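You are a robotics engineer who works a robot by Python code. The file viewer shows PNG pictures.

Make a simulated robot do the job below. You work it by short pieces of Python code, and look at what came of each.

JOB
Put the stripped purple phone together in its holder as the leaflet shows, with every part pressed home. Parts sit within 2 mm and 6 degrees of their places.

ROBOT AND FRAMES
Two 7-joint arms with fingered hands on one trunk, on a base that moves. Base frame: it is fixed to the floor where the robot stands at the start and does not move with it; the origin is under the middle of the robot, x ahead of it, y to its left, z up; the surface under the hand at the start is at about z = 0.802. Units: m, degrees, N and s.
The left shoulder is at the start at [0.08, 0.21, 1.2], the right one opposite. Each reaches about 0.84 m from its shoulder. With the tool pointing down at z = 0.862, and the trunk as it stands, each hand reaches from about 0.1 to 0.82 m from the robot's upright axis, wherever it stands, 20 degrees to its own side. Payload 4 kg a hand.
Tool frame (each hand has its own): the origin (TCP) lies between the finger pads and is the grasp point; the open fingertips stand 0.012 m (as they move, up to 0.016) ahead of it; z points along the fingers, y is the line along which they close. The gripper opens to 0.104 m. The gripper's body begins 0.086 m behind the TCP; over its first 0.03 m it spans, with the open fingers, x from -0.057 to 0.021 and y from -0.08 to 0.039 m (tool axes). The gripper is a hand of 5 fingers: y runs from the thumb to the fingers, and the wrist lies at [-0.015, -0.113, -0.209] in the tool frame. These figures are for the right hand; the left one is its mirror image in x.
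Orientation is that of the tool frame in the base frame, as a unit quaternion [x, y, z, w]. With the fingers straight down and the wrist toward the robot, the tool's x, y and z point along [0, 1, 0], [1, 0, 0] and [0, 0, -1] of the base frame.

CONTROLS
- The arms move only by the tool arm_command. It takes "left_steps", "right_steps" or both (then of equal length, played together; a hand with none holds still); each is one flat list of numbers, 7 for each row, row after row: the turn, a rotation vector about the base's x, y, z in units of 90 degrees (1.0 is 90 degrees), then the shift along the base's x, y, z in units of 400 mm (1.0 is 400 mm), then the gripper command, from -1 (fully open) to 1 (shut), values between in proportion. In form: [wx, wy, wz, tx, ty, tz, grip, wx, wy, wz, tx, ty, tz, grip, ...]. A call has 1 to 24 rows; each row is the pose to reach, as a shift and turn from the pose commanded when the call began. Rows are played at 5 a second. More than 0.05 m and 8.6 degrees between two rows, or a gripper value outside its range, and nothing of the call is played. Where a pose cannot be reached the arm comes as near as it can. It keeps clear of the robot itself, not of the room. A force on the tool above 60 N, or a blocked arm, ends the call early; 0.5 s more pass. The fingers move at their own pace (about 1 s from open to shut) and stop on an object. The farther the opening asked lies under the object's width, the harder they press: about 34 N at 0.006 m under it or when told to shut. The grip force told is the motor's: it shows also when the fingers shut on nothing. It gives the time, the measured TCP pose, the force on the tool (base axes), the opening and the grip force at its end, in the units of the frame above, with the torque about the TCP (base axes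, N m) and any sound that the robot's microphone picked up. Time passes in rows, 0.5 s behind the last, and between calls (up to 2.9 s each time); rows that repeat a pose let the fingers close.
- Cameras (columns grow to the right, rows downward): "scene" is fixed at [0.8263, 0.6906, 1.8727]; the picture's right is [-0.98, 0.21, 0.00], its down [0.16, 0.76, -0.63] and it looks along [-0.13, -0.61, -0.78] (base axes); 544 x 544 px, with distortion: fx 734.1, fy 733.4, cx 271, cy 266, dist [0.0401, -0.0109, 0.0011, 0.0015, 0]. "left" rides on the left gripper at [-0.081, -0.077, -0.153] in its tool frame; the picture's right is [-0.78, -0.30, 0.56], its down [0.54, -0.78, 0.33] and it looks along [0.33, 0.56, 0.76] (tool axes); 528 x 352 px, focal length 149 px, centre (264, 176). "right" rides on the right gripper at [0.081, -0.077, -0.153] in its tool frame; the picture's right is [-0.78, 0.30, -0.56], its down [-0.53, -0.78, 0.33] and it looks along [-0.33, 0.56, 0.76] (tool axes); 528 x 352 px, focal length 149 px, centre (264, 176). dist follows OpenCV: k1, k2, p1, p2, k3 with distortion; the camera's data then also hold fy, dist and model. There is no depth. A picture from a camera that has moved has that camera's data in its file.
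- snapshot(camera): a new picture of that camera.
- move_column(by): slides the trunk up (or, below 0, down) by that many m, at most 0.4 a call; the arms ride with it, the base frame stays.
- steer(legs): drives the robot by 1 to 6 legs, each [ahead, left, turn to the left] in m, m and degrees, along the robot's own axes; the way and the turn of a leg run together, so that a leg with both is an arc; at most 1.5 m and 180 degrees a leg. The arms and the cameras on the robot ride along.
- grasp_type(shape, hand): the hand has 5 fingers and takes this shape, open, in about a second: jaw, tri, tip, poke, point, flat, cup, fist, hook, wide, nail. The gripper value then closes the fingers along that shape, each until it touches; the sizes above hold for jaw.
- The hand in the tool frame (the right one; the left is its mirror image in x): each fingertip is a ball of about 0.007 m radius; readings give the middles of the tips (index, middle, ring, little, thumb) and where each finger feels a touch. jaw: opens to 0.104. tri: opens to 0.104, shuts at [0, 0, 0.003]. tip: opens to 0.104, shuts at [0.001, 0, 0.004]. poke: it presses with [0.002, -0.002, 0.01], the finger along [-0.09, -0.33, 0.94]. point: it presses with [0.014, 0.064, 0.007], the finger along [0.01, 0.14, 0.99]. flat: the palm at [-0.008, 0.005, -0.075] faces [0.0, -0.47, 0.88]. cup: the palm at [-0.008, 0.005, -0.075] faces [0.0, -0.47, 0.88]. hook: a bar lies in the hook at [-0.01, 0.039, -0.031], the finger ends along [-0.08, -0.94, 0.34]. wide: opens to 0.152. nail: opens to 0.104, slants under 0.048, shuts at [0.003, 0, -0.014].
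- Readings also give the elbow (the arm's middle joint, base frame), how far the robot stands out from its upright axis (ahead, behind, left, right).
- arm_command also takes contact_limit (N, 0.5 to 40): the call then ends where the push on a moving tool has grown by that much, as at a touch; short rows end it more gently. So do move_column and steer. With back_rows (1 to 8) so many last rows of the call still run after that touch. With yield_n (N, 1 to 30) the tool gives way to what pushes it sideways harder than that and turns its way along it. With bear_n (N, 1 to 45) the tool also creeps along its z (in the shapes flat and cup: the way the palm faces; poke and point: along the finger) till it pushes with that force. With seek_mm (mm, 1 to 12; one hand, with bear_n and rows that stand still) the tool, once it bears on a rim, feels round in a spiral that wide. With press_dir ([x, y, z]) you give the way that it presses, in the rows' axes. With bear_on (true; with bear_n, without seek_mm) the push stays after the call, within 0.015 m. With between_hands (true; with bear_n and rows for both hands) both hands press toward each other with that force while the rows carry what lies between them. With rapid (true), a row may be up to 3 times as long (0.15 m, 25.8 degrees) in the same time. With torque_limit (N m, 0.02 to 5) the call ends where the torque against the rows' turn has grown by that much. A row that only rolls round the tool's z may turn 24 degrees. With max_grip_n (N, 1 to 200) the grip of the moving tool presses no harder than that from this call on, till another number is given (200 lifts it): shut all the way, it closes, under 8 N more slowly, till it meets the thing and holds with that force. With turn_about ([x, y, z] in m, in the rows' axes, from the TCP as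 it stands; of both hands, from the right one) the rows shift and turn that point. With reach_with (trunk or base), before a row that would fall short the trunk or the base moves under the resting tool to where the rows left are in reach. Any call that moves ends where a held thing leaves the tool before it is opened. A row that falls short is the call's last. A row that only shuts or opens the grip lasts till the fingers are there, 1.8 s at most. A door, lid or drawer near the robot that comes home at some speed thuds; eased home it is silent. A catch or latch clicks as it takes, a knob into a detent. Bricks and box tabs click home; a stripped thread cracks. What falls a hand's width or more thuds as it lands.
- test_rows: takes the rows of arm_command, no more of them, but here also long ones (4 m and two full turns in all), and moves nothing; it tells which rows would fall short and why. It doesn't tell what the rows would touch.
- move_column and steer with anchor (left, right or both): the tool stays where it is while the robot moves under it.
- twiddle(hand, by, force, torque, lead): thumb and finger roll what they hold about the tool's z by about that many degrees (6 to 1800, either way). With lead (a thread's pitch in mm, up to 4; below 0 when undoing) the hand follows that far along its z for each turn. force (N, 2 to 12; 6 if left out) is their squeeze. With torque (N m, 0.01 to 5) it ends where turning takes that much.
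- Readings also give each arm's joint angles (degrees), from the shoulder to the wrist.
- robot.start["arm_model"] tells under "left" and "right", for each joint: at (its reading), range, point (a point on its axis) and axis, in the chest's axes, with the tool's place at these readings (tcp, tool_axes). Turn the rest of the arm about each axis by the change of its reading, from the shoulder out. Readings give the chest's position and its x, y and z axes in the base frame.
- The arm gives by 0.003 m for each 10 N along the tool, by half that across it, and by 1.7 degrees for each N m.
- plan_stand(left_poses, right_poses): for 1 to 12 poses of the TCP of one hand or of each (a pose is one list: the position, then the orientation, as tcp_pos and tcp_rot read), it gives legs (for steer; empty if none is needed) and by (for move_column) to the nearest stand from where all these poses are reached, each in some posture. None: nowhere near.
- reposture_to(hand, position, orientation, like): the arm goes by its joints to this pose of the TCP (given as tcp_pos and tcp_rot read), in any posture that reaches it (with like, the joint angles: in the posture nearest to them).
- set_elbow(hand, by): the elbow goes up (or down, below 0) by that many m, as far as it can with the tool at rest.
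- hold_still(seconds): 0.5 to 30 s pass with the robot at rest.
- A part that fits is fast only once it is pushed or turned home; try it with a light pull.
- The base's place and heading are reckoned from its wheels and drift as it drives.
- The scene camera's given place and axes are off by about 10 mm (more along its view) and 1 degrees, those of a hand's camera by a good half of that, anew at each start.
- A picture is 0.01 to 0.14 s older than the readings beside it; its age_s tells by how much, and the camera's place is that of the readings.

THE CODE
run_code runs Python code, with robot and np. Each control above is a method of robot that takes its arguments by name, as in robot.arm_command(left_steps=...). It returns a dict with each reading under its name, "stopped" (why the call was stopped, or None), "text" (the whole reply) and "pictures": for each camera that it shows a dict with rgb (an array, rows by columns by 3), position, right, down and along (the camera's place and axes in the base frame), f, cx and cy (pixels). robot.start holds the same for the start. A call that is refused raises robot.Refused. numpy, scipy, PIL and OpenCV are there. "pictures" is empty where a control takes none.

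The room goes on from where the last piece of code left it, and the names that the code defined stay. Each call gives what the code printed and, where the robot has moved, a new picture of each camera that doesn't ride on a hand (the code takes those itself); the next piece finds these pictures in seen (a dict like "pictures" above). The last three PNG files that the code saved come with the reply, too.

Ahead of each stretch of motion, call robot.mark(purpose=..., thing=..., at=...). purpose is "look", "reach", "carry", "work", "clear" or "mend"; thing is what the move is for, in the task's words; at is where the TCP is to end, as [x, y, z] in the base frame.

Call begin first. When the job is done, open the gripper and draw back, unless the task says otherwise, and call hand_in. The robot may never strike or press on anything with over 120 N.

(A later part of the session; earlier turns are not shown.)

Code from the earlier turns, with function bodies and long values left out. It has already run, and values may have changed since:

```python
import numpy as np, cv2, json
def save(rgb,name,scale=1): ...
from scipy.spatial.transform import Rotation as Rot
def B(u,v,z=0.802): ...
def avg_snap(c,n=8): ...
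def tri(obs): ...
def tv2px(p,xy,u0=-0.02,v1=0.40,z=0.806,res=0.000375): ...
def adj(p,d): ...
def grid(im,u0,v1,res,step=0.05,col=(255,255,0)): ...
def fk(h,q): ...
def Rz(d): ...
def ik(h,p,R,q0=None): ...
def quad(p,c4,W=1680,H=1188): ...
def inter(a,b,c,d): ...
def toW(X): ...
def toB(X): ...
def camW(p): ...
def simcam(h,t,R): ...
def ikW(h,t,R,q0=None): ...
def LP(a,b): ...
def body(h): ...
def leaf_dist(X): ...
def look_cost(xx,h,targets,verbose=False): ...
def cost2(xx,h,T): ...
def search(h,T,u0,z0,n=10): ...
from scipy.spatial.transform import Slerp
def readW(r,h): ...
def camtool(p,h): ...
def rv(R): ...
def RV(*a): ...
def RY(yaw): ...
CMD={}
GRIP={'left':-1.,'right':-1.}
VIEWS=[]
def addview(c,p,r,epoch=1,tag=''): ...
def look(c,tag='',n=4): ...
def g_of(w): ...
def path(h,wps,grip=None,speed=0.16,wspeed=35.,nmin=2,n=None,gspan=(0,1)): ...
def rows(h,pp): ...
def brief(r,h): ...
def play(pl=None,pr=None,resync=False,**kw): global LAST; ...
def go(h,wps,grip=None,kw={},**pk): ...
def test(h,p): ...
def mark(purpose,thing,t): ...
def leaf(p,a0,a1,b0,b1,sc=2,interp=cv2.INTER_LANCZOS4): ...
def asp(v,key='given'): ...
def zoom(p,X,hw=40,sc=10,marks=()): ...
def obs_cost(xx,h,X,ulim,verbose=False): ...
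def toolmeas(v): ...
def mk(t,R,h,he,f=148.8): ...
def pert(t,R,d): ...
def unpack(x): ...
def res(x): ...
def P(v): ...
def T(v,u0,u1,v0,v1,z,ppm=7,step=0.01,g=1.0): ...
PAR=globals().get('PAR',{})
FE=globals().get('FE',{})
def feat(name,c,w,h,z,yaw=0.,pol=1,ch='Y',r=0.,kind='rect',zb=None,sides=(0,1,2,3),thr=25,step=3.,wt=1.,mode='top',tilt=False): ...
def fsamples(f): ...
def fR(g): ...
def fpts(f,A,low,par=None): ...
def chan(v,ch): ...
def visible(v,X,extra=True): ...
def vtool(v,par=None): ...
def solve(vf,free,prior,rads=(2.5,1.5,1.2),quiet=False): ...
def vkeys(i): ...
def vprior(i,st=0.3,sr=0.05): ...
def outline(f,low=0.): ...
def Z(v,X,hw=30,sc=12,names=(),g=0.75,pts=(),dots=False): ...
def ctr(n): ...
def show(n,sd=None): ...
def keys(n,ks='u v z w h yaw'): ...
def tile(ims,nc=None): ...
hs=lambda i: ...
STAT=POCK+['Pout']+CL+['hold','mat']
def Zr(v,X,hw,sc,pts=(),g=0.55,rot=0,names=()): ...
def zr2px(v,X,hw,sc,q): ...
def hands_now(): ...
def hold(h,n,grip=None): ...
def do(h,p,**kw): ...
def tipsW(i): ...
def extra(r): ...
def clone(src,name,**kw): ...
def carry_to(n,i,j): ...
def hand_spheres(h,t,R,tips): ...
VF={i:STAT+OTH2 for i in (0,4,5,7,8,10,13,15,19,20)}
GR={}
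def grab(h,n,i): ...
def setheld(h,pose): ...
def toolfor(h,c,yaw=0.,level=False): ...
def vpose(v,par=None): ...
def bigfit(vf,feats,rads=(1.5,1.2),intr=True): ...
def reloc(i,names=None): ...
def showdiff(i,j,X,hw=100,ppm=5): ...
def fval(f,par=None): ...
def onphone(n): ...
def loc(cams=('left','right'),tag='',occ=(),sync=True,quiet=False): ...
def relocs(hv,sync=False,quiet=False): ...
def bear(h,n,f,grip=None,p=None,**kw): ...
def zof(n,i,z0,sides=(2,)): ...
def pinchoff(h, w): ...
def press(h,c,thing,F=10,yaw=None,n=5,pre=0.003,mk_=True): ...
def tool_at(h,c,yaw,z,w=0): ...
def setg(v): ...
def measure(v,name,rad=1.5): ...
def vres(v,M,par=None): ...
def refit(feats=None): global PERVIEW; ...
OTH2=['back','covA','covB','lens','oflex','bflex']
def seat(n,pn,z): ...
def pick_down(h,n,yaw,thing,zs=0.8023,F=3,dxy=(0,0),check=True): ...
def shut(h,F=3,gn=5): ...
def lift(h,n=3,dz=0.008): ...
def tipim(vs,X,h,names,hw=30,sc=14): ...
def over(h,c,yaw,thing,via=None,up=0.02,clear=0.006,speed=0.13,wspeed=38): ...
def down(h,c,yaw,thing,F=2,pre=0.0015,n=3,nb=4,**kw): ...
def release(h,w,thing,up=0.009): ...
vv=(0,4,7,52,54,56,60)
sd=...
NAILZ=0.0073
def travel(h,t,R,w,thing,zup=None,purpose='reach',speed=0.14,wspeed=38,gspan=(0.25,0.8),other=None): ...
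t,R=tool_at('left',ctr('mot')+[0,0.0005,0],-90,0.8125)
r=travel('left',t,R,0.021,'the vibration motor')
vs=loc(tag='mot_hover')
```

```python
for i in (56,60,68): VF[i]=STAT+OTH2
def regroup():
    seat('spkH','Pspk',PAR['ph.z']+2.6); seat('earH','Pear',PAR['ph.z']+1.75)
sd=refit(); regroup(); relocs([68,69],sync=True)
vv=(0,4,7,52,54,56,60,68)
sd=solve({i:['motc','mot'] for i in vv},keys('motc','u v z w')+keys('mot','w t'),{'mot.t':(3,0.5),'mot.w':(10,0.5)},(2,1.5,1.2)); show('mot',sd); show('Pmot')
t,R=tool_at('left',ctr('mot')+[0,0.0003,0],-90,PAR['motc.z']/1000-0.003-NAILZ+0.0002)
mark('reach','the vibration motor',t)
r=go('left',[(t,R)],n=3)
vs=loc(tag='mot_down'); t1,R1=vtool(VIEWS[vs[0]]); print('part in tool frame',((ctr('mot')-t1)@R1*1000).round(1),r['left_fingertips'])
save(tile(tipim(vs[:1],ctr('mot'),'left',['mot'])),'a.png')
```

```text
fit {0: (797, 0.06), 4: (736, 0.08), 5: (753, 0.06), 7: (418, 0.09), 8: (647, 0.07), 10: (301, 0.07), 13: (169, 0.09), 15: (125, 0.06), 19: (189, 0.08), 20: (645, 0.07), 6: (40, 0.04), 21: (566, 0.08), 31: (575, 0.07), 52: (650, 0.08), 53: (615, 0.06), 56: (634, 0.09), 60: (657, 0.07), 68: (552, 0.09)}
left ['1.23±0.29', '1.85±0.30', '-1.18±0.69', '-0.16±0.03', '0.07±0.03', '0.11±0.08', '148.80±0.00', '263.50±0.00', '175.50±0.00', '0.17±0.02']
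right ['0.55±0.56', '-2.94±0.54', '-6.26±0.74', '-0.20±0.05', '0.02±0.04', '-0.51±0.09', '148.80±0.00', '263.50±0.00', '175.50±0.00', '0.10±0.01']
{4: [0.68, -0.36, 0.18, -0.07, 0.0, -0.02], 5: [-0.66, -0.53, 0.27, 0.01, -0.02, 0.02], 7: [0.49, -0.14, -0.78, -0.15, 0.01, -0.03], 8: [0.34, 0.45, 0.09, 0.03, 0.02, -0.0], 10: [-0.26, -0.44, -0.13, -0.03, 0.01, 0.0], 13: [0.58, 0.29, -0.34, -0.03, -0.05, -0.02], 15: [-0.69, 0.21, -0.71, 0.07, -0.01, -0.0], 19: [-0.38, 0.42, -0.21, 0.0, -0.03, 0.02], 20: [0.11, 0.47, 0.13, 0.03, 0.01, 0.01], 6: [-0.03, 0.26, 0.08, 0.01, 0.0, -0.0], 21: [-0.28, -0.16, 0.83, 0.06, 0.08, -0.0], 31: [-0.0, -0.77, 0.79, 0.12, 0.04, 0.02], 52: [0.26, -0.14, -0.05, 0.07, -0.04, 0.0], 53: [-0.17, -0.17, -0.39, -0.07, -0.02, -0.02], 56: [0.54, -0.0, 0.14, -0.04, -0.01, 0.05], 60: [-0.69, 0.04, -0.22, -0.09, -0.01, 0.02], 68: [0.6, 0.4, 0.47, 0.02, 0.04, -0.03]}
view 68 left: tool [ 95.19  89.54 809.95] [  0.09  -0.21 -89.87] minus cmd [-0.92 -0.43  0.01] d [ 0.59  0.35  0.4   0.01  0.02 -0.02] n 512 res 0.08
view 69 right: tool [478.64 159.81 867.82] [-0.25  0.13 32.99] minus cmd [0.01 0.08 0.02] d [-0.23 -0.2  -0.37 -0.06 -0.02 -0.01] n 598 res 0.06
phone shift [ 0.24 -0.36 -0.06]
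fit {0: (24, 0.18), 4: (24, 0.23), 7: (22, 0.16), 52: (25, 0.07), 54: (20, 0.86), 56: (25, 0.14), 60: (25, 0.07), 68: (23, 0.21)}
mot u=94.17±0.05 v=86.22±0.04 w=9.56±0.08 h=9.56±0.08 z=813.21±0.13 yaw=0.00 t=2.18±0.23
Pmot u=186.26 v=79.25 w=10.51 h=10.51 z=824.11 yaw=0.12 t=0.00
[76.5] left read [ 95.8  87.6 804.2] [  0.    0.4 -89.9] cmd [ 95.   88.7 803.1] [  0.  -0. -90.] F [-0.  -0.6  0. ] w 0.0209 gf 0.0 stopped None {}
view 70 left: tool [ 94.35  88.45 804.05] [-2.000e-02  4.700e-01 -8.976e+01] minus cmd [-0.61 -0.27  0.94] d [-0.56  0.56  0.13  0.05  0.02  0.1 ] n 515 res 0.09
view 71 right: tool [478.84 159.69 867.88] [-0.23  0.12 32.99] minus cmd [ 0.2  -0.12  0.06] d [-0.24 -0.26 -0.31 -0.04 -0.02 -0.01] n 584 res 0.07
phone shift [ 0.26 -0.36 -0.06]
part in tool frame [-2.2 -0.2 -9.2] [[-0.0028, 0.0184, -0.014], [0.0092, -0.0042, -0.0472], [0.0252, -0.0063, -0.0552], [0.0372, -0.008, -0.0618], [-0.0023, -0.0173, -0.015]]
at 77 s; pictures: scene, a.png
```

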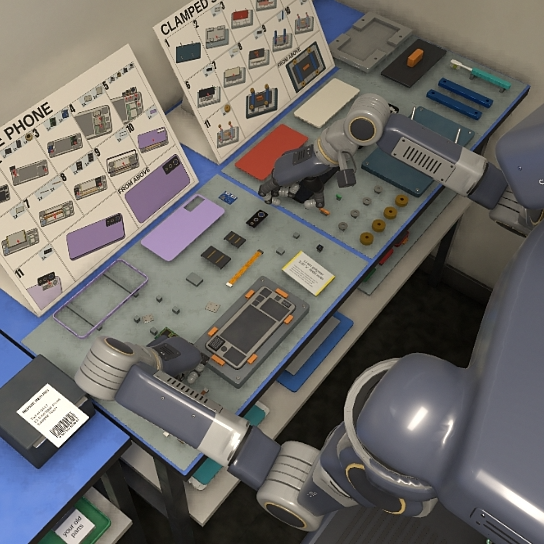

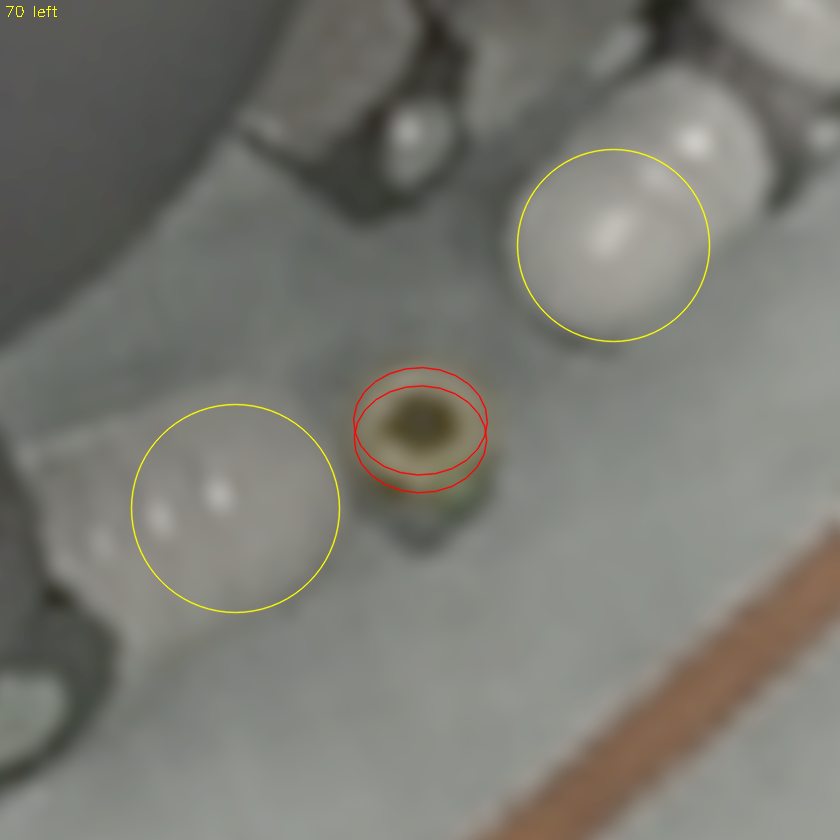

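```python
t=CMD['left'][0]+[0.0003,0,-0.0009]; R=CMD['left'][1]
mark('reach','the vibration motor',t)
r=do('left',[(t,R,GRIP['left']),(t,R,1.0),(t,R,1.0)],max_grip_n=5); print(r['left_fingertips'][0],r['left_fingertips'][4])
v0=loc(tag='mot_shut',sync=False)
feat('motHc',ctr('mot')[:2]*1000,5.7,5.7,PAR['motc.z'],0,pol=-1,kind='circ',thr=12,step=1.2)
sd=solve({v0[0]:['motHc']},keys('motHc','u v'),{},(2,1.5,1.2)); show('motHc',sd); grab('left','motHc',v0[0])
im=[Z(v0[0],ctr('motHc'),14,26,['motHc'],dots=True,g=0.6)]
mark('carry','the vibration motor',CMD['left'][0]+[0,0,0.024])
lift('left',3)
vs=loc(tag='mot_lift'); setheld('left',vtool(VIEWS[vs[0]]))
sd=solve({vs[0]:['motHc']},keys('motHc','u v'),{},(2,1.5,1.2)); show('motHc',sd); grab('left','motHc',vs[0])
im+=[Z(vs[0],ctr('motHc'),14,26,['motHc'],dots=True,g=0.6)]
save(tile(im,2),'a.png')
```

```text
[78.6] left read [ 96.1  87.2 804.1] [  0.    0.4 -89.9] cmd [ 94.7  88.4 803.1] [ -0.    0.5 -89.8] F [ 0.3 -0.3  1.3] w 0.0025 gf 4.4 stopped None {'left_mean force': [0.06, -0.18, 0.74], 'left_touch': [[-0.0034, 0.0026, -0.0067], None, None, None, [-0.0038, -0.0077, -0.0072]], 'right_mean force': [0.34, 0.12, -0.06]}
[-0.0043, 0.0077, -0.0123] [-0.0034, -0.0113, -0.0151]
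view 72 left: tool [ 94.66  88.01 803.83] [ 1.000e-02  4.500e-01 -8.976e+01] minus cmd [ 0.01 -0.43  0.68] d [-0.58  0.51  0.03  0.05 -0.    0.11] n 504 res 0.08
view 73 right: tool [478.87 159.69 867.87] [-0.23  0.12 32.98] minus cmd [ 0.03  0.   -0.01] d [-0.21 -0.27 -0.33 -0.04 -0.01 -0.02] n 587 res 0.07
phone shift [ 0.26 -0.36 -0.06]
fit {72: (0, None)}
motHc u=94.17±10.00 v=86.22±10.00 w=5.70 h=5.70 z=813.21 yaw=0.00 t=0.00
in hand [-1.75 -0.55 -9.39] yaw 89.76
[79.7] left read [ 93.7  87.1 828.6] [  0.3   0.4 -89.7] cmd [ 94.7  88.4 827.1] [ -0.    0.5 -89.8] F [ 0.4 -0.5 -0.3] w 0.0021 gf 4.6 stopped None {'left_touch': [[-0.0037, 0.0015, -0.0072], None, None, None, [-0.0038, -0.008, -0.0073]]}
[-0.0043, 0.0077, -0.0123] [-0.0029, -0.0113, -0.0145]
view 74 left: tool [ 94.71  86.9  827.69] [  0.1    0.44 -89.78] minus cmd [ 0.06 -1.55  0.54] d [ 0.38  0.06 -0.41 -0.02  0.07  0.02] n 508 res 0.06
view 75 right: tool [478.81 159.67 867.9 ] [-0.22  0.12 32.99] minus cmd [-0.03 -0.02  0.03] d [-0.2  -0.21 -0.34 -0.04 -0.02 -0.01] n 588 res 0.07
phone shift [ 0.26 -0.37 -0.06]
fit {74: (4, 0.12)}
motHc u=92.99±0.45 v=83.06±0.48 w=5.70 h=5.70 z=837.07 yaw=-0.02 t=0.00 rx=0.05 ry=-0.06
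in hand [-3.77 -1.78 -9.39] yaw 89.76
at 80 s; pictures: scene, a.png
```

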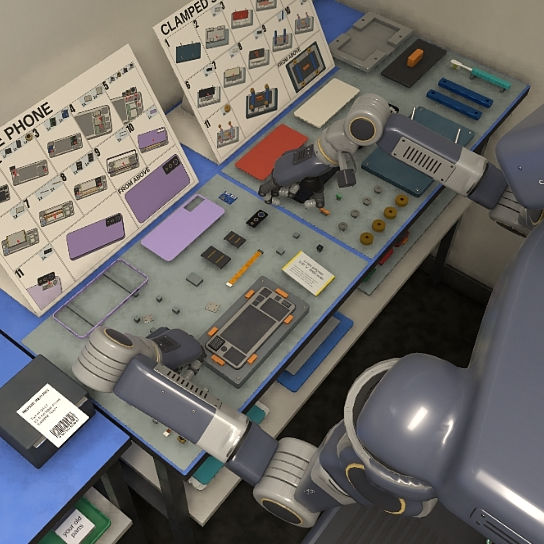

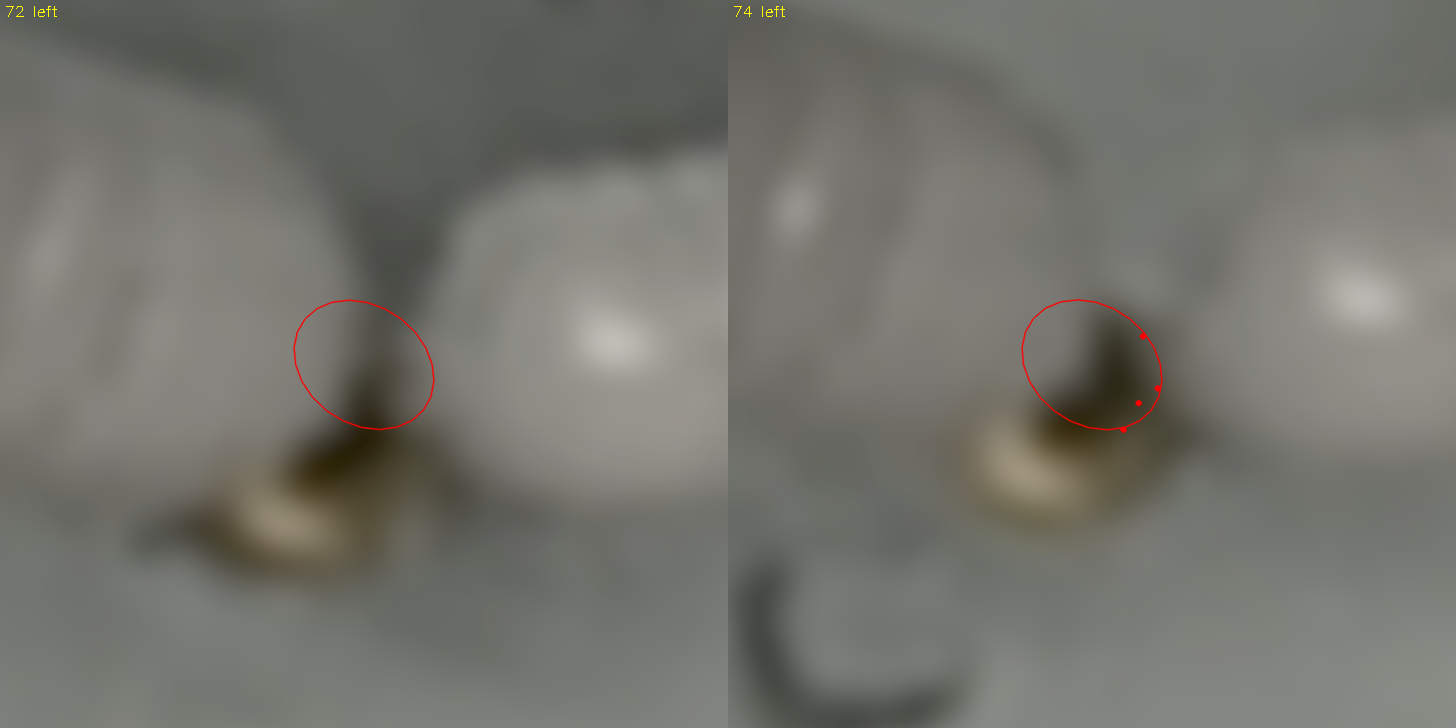

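```python
feat('motH','motHc.u motHc.v'.split(),9.6,9.6,'motHc.z',0,pol=1,ch='RB',kind='circ',mode='sil',zb=2.2,thr=7,step=1.2)
i=vs[0]; PAR['motHc.u']-=0.5
hs_=VIEWS[i]['hands']; VIEWS[i]['hands']={}
t1,R1=vtool(VIEWS[i])
ims=[]
for y in (-1.8,-2.4,-3.0):
    c=t1+R1@np.array([-3.8,y,-9.4])/1000; PAR['motHc.u'],PAR['motHc.v'],PAR['motHc.z']=c*1000
    ims.append(Zr(i,c,10,28,names=['motH','motHc'],g=0.6))
VIEWS[i]['hands']=hs_
sd=solve({i:['motH','motHc']},keys('motHc','u v'),{},(1.5,1.2)); show('motHc',sd); grab('left','motHc',i)
ims+=[Zr(i,c,10,28,g=0.6),Z(i,c,10,28,['motH','motHc'],g=0.6,dots=True),Zr(70,ctr('mot'),10,28,names=['mot','motc'],g=0.6)]
save(tile(ims,3),'a.png')
```

```text
fit {74: (10, 0.22)}
motHc u=92.49±0.37 v=82.24±0.26 w=5.70 h=5.70 z=837.08 yaw=-0.02 t=0.00 rx=0.05 ry=-0.06
in hand [-4.59 -2.28 -9.41] yaw 89.76
at 80 s; pictures: a.png
```

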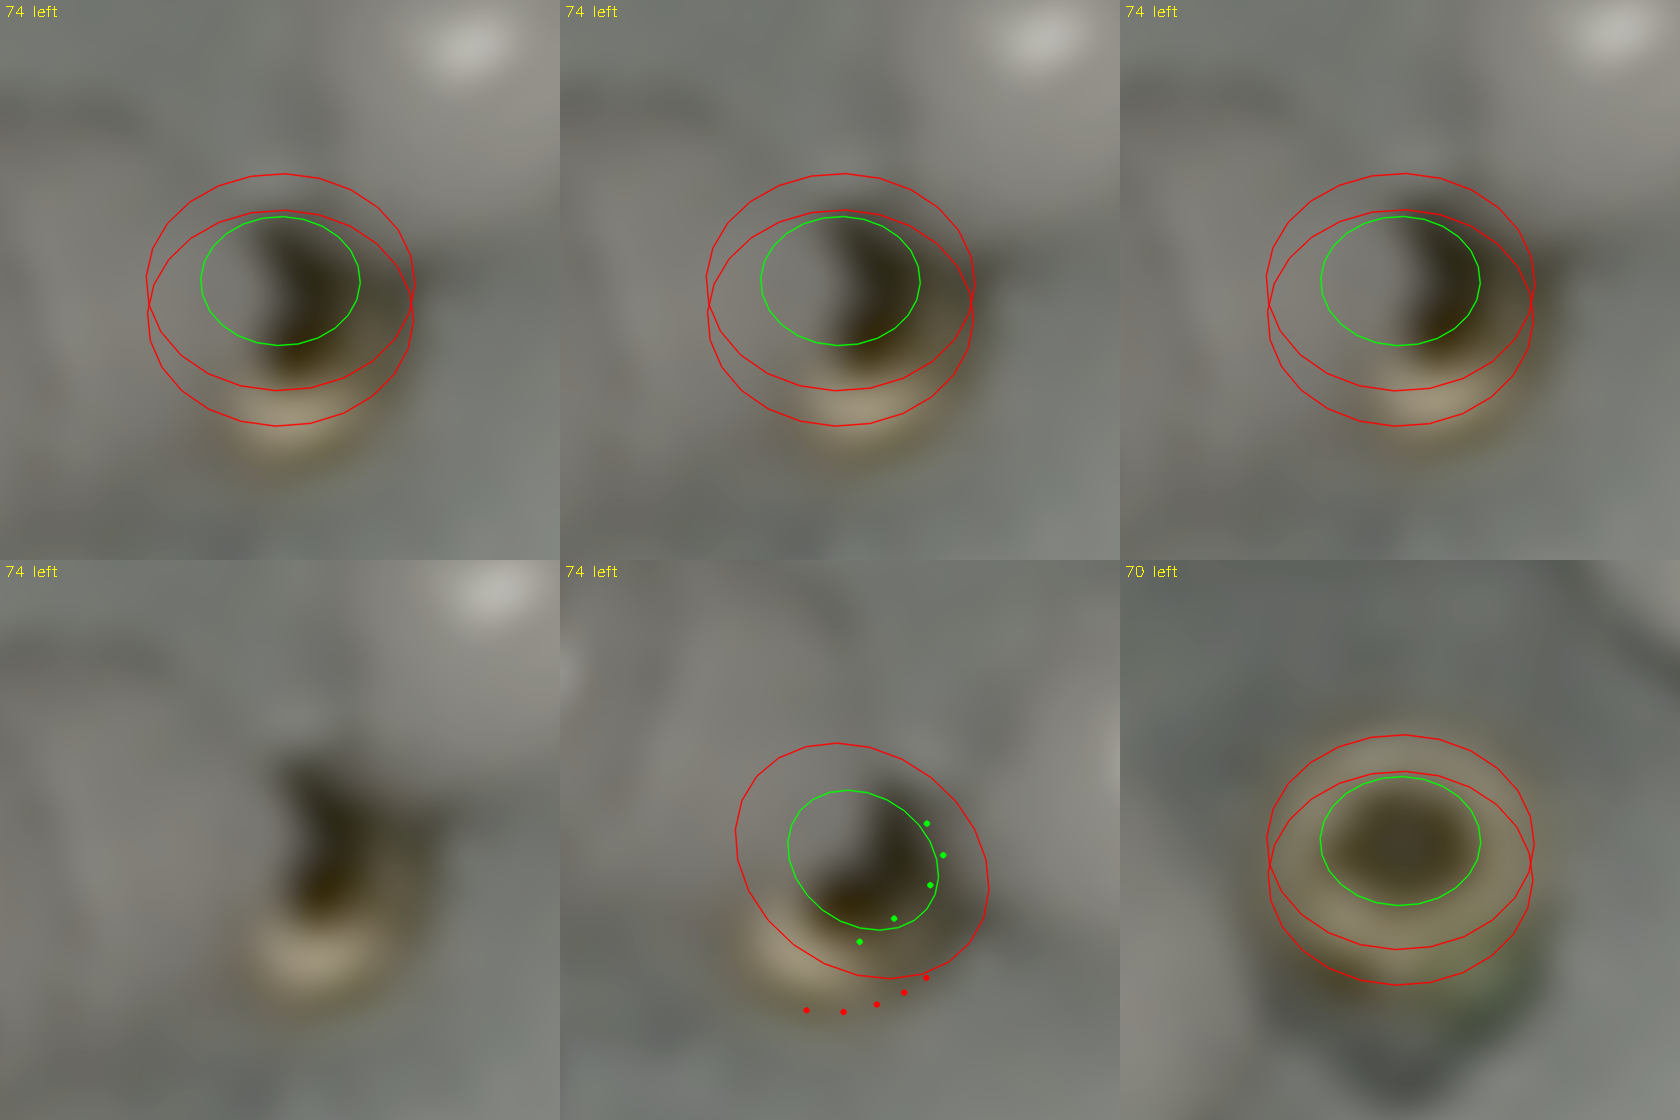

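```python
n_,c_,R_=GR['left']; GR['left']=(n_,np.array([-0.0045,-0.0028,-0.0094]),RY(-88).T)
vs=over('left',ctr('Pmot')+[0,0,0.0032],0,'the vibration motor',up=0.012); show('Pmot')
save(tile([Z(i,ctr('Pmot'),18,23,nm,g=0.55) for nm in ([],['motH','Pmot','motHc']) for i in vs],2),'a.png')
```

```text
[80.9] left read [191.   84.5 825.1] [ -0.5  -0.2 -88.2] cmd [188.9  83.8 823.9] [ -0.  -0. -88.] F [-0.6 -0.   0.3] w 0.002 gf 4.4 stopped None {'left_touch': [[-0.0036, 0.003, -0.0067], None, None, None, [-0.0041, -0.0076, -0.0076]]}
view 76 left: tool [190.27  84.06 824.57] [ -0.47  -0.24 -88.31] minus cmd [1.36 0.22 0.65] d [-0.96 -0.56 -0.36 -0.01  0.01 -0.04] n 415 res 0.1
view 77 right: tool [479.05 159.77 867.83] [-0.21  0.13 32.99] minus cmd [ 0.24  0.1  -0.07] d [-0.19 -0.23 -0.25 -0.02 -0.01 -0.01] n 554 res 0.07
phone shift [ 0.24 -0.39 -0.04]
motHc u=187.63 v=79.55 w=5.70 h=5.70 z=834.01 yaw=-0.31 t=0.00 rx=-0.46 ry=0.14
Pmot u=186.25 v=79.20 w=10.51 h=10.51 z=824.11 yaw=0.13 t=0.00
at 81 s; pictures: scene, a.png
```

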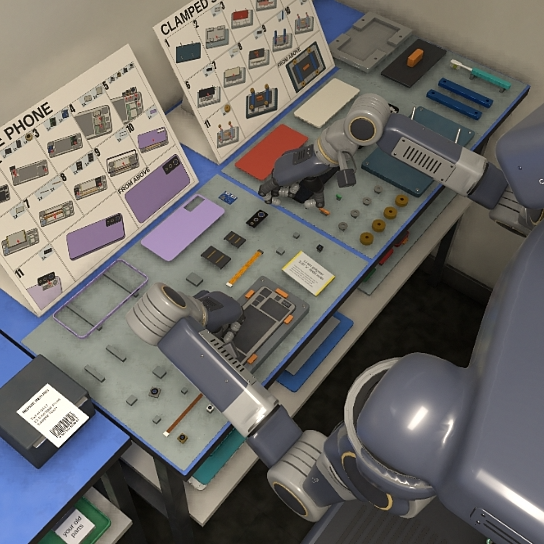

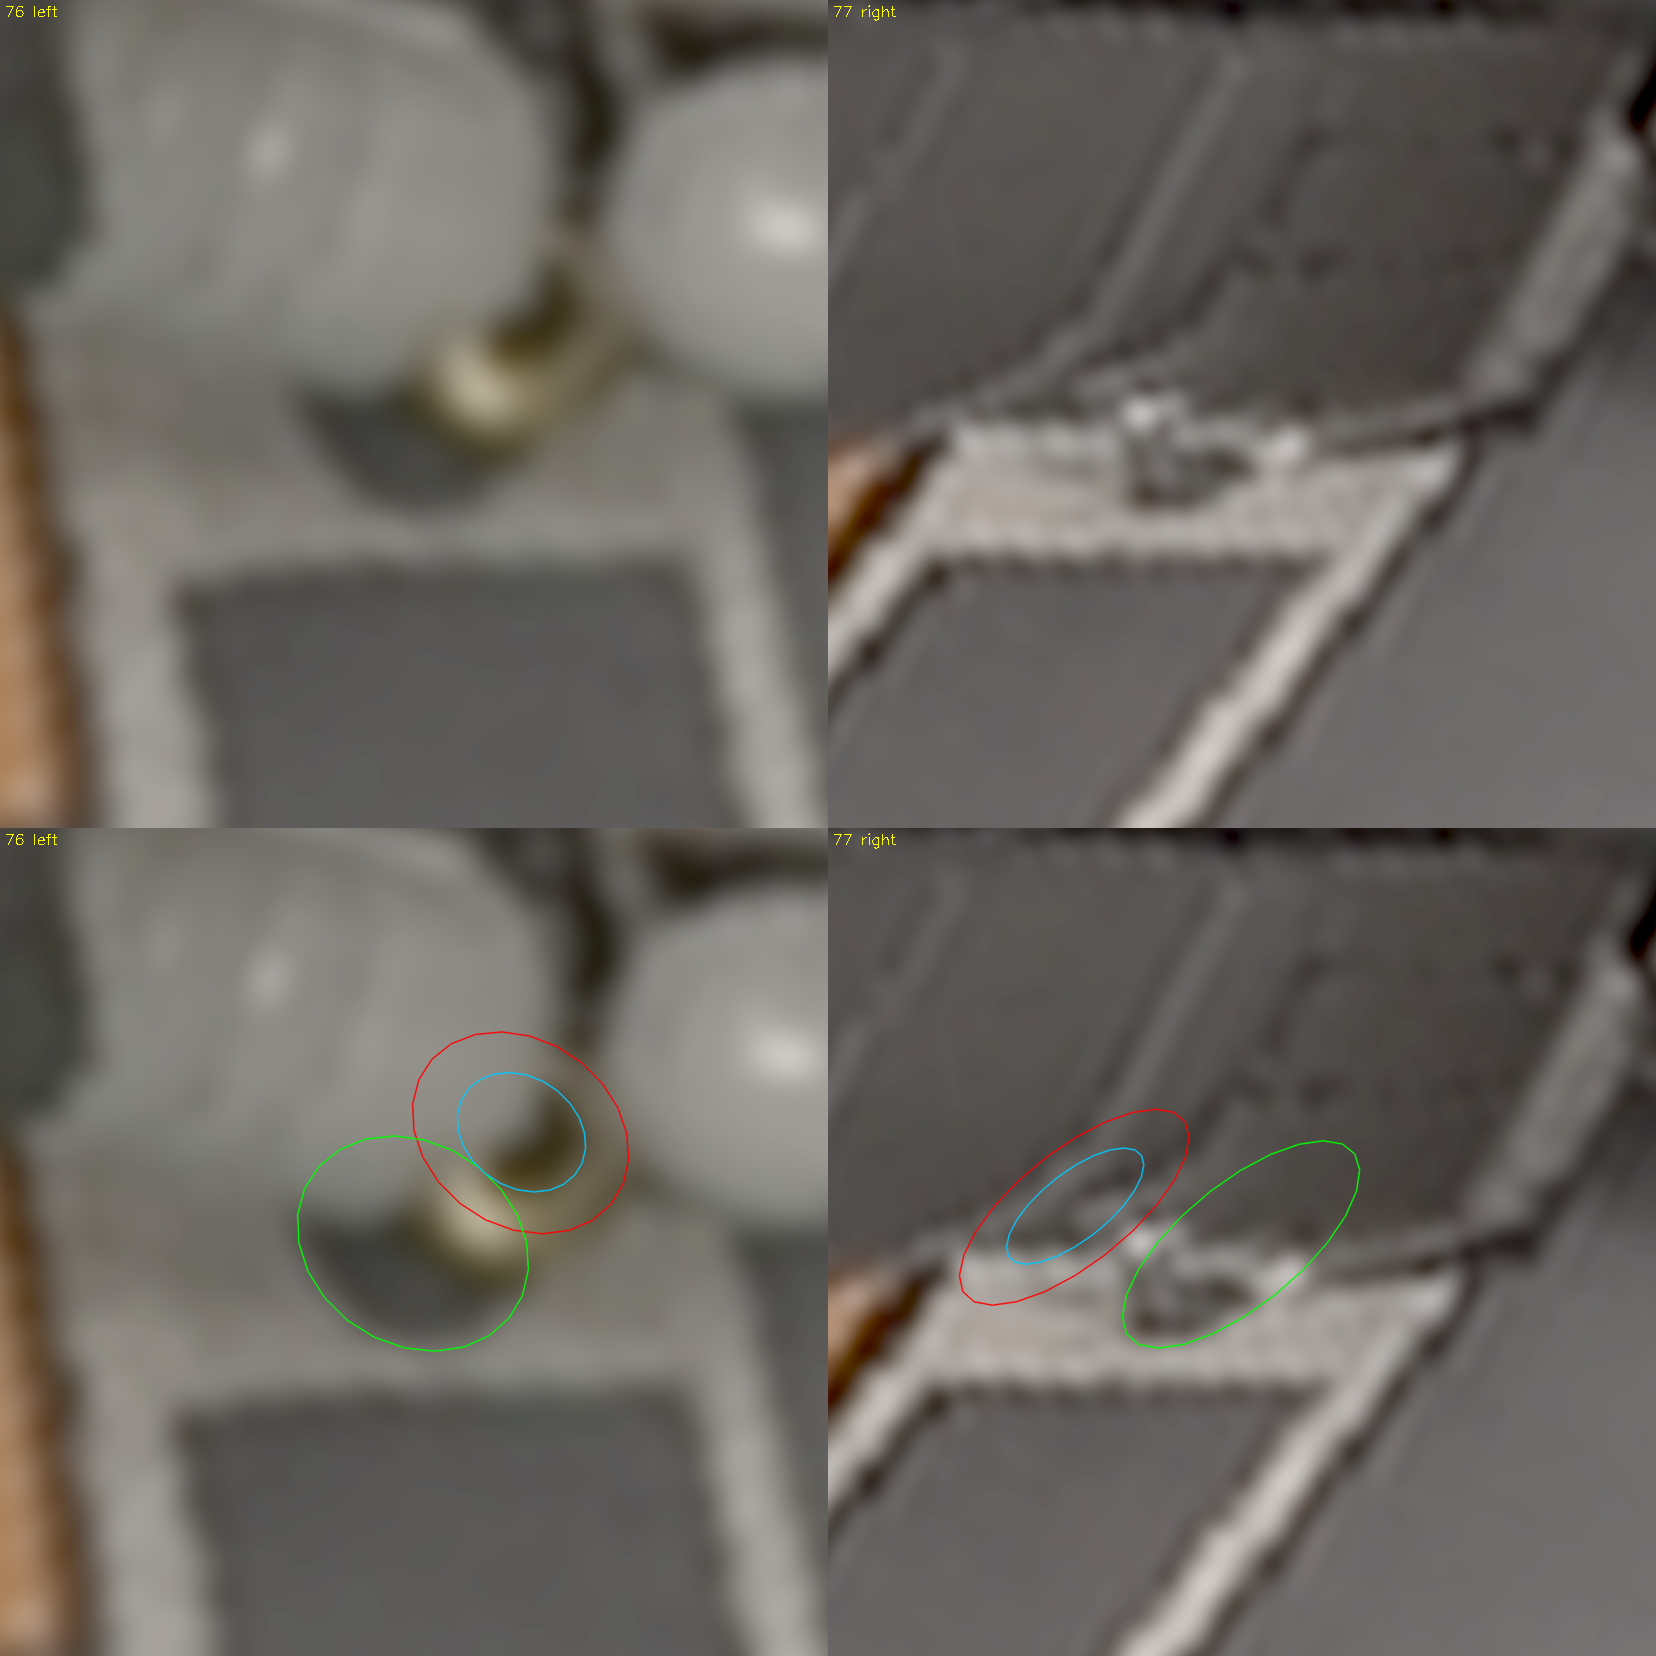

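```python
vs=down('left',ctr('Pmot')+[0,0,0.0032],0,'the vibration motor',F=2); show('Pmot')
save(tile([Z(vs[0],ctr('Pmot'),18,23,nm,g=0.55) for nm in ([],['motH','Pmot','motHc'])],2),'a.png')
```

```text
[82.4] left read [189.3  84.4 817.4] [  0.   -0.3 -87.7] cmd [188.9  83.8 819.4] [ -0.   0. -88.] F [ 0.2 -0.3  2.8] w 0.0022 gf 5.2 stopped None {'left_mean force': [-0.13, 0.03, 2.64], 'left_touch': [[-0.0051, 0.0035, -0.007], None, None, None, [-0.0035, -0.0082, -0.0064]], 'right_mean force': [-0.11, -0.56, -0.08]}
[-0.0043, 0.0077, -0.0123] [-0.0029, -0.0113, -0.0145]
view 78 left: tool [188.91  83.99 817.29] [  0.09  -0.32 -87.78] minus cmd [0.02 0.2  0.79] d [ 0.03 -0.41  0.06 -0.   -0.08 -0.04] n 389 res 0.09
view 79 right: tool [479.08 159.6  867.76] [-0.22  0.15 32.98] minus cmd [ 0.03 -0.16 -0.08] d [-0.19 -0.29 -0.28 -0.03 -0.   -0.02] n 541 res 0.07
phone shift [ 0.27 -0.16 -0.14]
motHc u=186.25 v=79.41 w=5.70 h=5.70 z=826.69 yaw=0.22 t=0.00 rx=-0.14 ry=-0.26
to go [ 0.   -0.21  0.63]
Pmot u=186.29 v=79.55 w=10.51 h=10.51 z=824.11 yaw=0.03 t=0.00
at 82 s; pictures: scene, a.png
```

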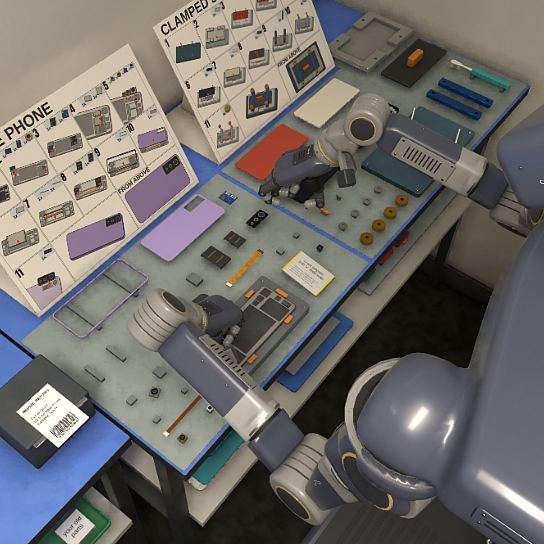

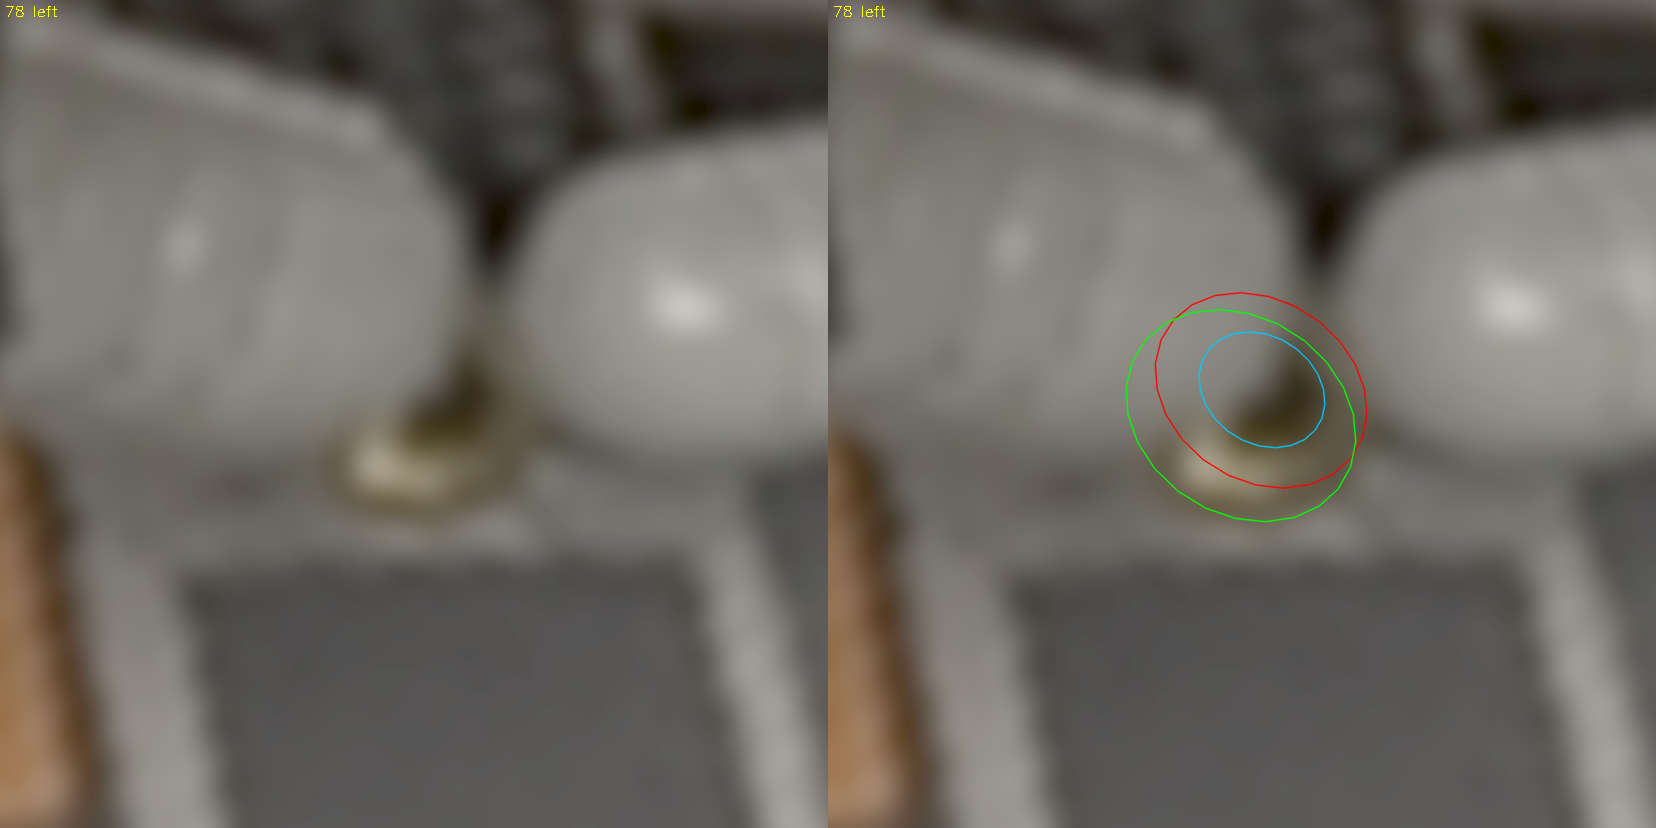

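```python
vs=release('left',0.013,'the vibration motor')
PAR.update({'motHc.rx':0.,'motHc.ry':0.,'motHc.z':826.0,'motHc.u':ctr('Pmot')[0]*1000,'motHc.v':ctr('Pmot')[1]*1000})
sd=solve({vs[0]:['motHc']},keys('motHc','u v'),{},(1.5,1.2)); show('motHc',sd); show('Pmot')
save(tile([Z(i,ctr('Pmot'),18,23,nm,g=0.55) for nm in ([],['motH','Pmot','motHc']) for i in vs],2),'a.png')
```

```text
[84.3] left read [188.8  83.3 826.6] [  0.   -0.3 -87.7] cmd [188.9  84.  825.5] [  0.1  -0.3 -87.8] F [ 0.9 -0.   1.1] w 0.0132 gf 0.0 stopped None {}
view 80 left: tool [188.51  83.52 826.25] [  0.15  -0.28 -87.78] minus cmd [-0.41 -0.47  0.75] d [-0.38 -0.76 -0.5   0.01 -0.07 -0.03] n 404 res 0.09
view 81 right: tool [479.01 159.69 867.86] [-0.21  0.13 32.97] minus cmd [-0.03 -0.08  0.03] d [-0.18 -0.27 -0.27 -0.02 -0.01 -0.02] n 551 res 0.07
phone shift [ 0.27 -0.19 -0.15]
fit {80: (7, 0.13)}
motHc u=185.80±0.34 v=78.94±0.34 w=5.70 h=5.70 z=826.00 yaw=0.22 t=0.00
Pmot u=186.29 v=79.53 w=10.51 h=10.51 z=824.11 yaw=0.03 t=0.00
at 84 s; pictures: scene, a.png
```

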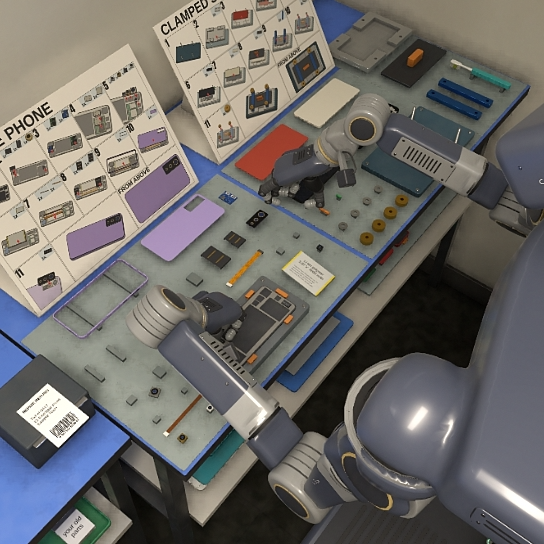

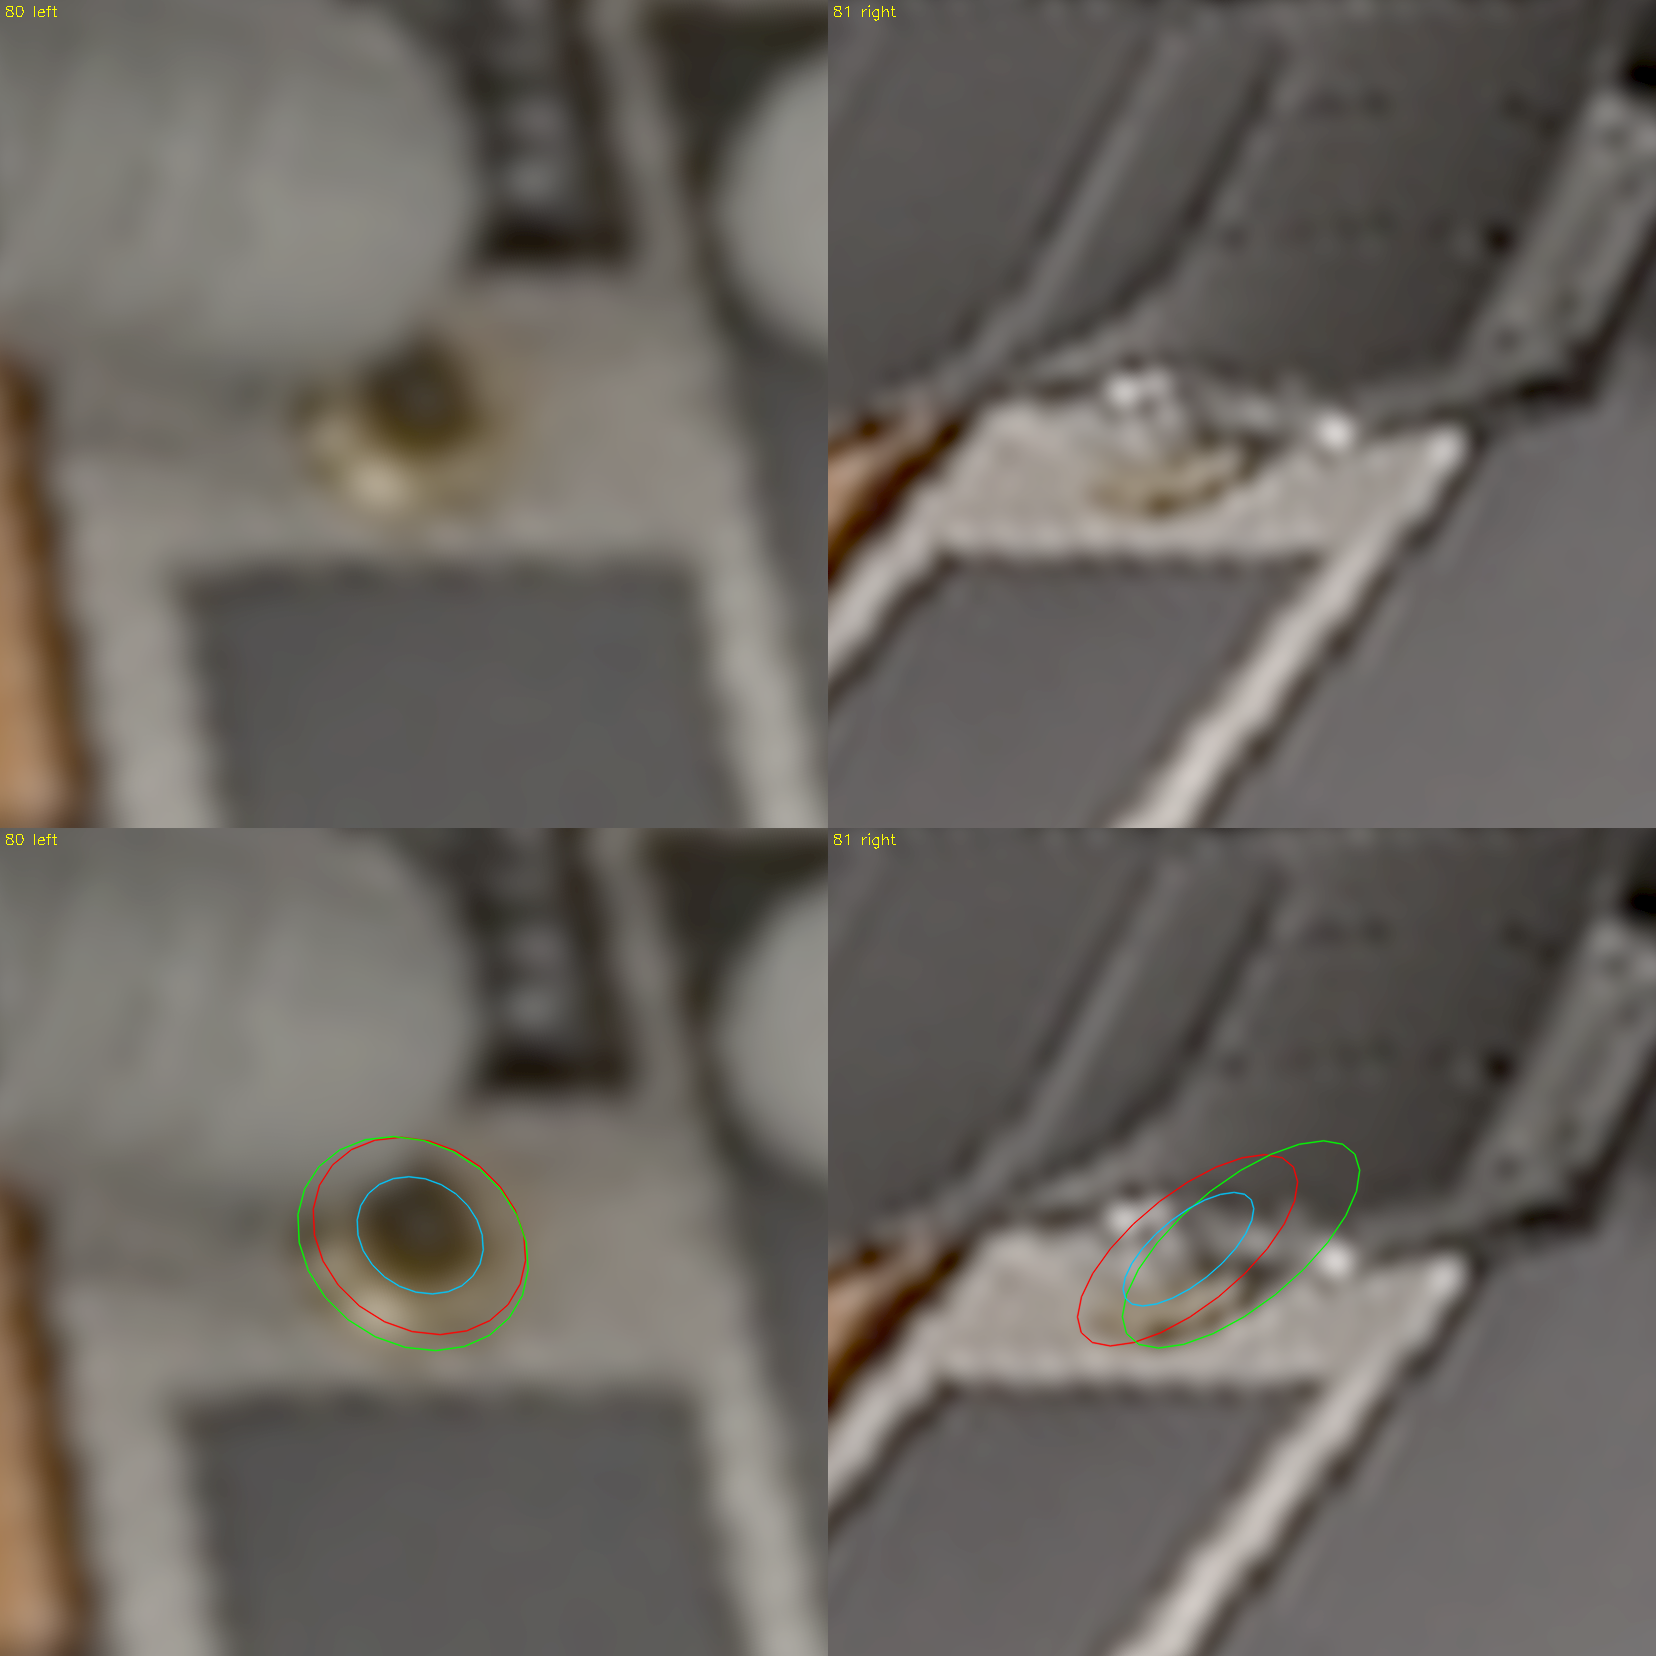

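```python
r=press('left',ctr('Pmot')+[0,-0.001,0.0018],'the vibration motor',12); extra(r)
PAR['motHc.u'],PAR['motHc.v']=ctr('Pmot')[:2]*1000; PAR['motHc.z']=825.7
onphone('motHc'); FE['motH']['k'].update(gu='g.u',gv='g.v',gyaw='g.yaw',gz='g.z'); OCC=['spkH','earH','motH']
feat('green',(152.5,172.5),30,44,803.5,0.3,pol=-1,mode='sil',zb=1.0,thr=10)
vv=(0,4,5,8,52,60,68,74)
sd=solve({i:['green'] for i in vv},keys('green','u v z w h yaw'),{},(2.5,1.5,1.2)); show('green',sd)
save(tile([T(i,0.127,0.178,0.143,0.202,0.8037,10,0.01,0.7) for i in vv],4),'a.png')
save(tile([Zr(i,ctr('green'),32,9,names=['green'],g=0.7) for i in (8,52,60,68,74,80)],3),'b.png')
```

```text
[85.6] left read [185.7  82.9 821.3] [  0.   -0.3 -87.7] cmd [185.1  82.5 821.6] [  0.1  -0.3 -87.8] F [ 1.3 -0.1  0.7] w 0.0 gf 2.3 stopped None {}
[87.0] left read [187.3  83.4 817.2] [  0.5  -0.2 -87.7] cmd [185.1  82.5 821.6] [  0.1  -0.3 -87.8] F [ 1.2  0.3 11.4] w 0.0 gf 5.3 stopped None {'left_mean force': [-0.29, -0.24, 9.06], 'right_mean force': [-0.17, 0.04, 0.06]}
   left_mean force: [-0.29, -0.24, 9.06] | right_mean force: [-0.17, 0.04, 0.06]
fit {0: (50, 0.11), 4: (43, 0.24), 5: (47, 0.12), 8: (49, 0.11), 52: (47, 0.09), 60: (49, 0.1), 68: (0, None), 74: (0, None)}
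green u=152.39±0.05 v=173.19±0.07 w=30.78±0.10 h=44.49±0.13 z=803.59±0.07 yaw=-0.05±0.20 t=1.00
at 87 s; pictures: scene, b.png
```

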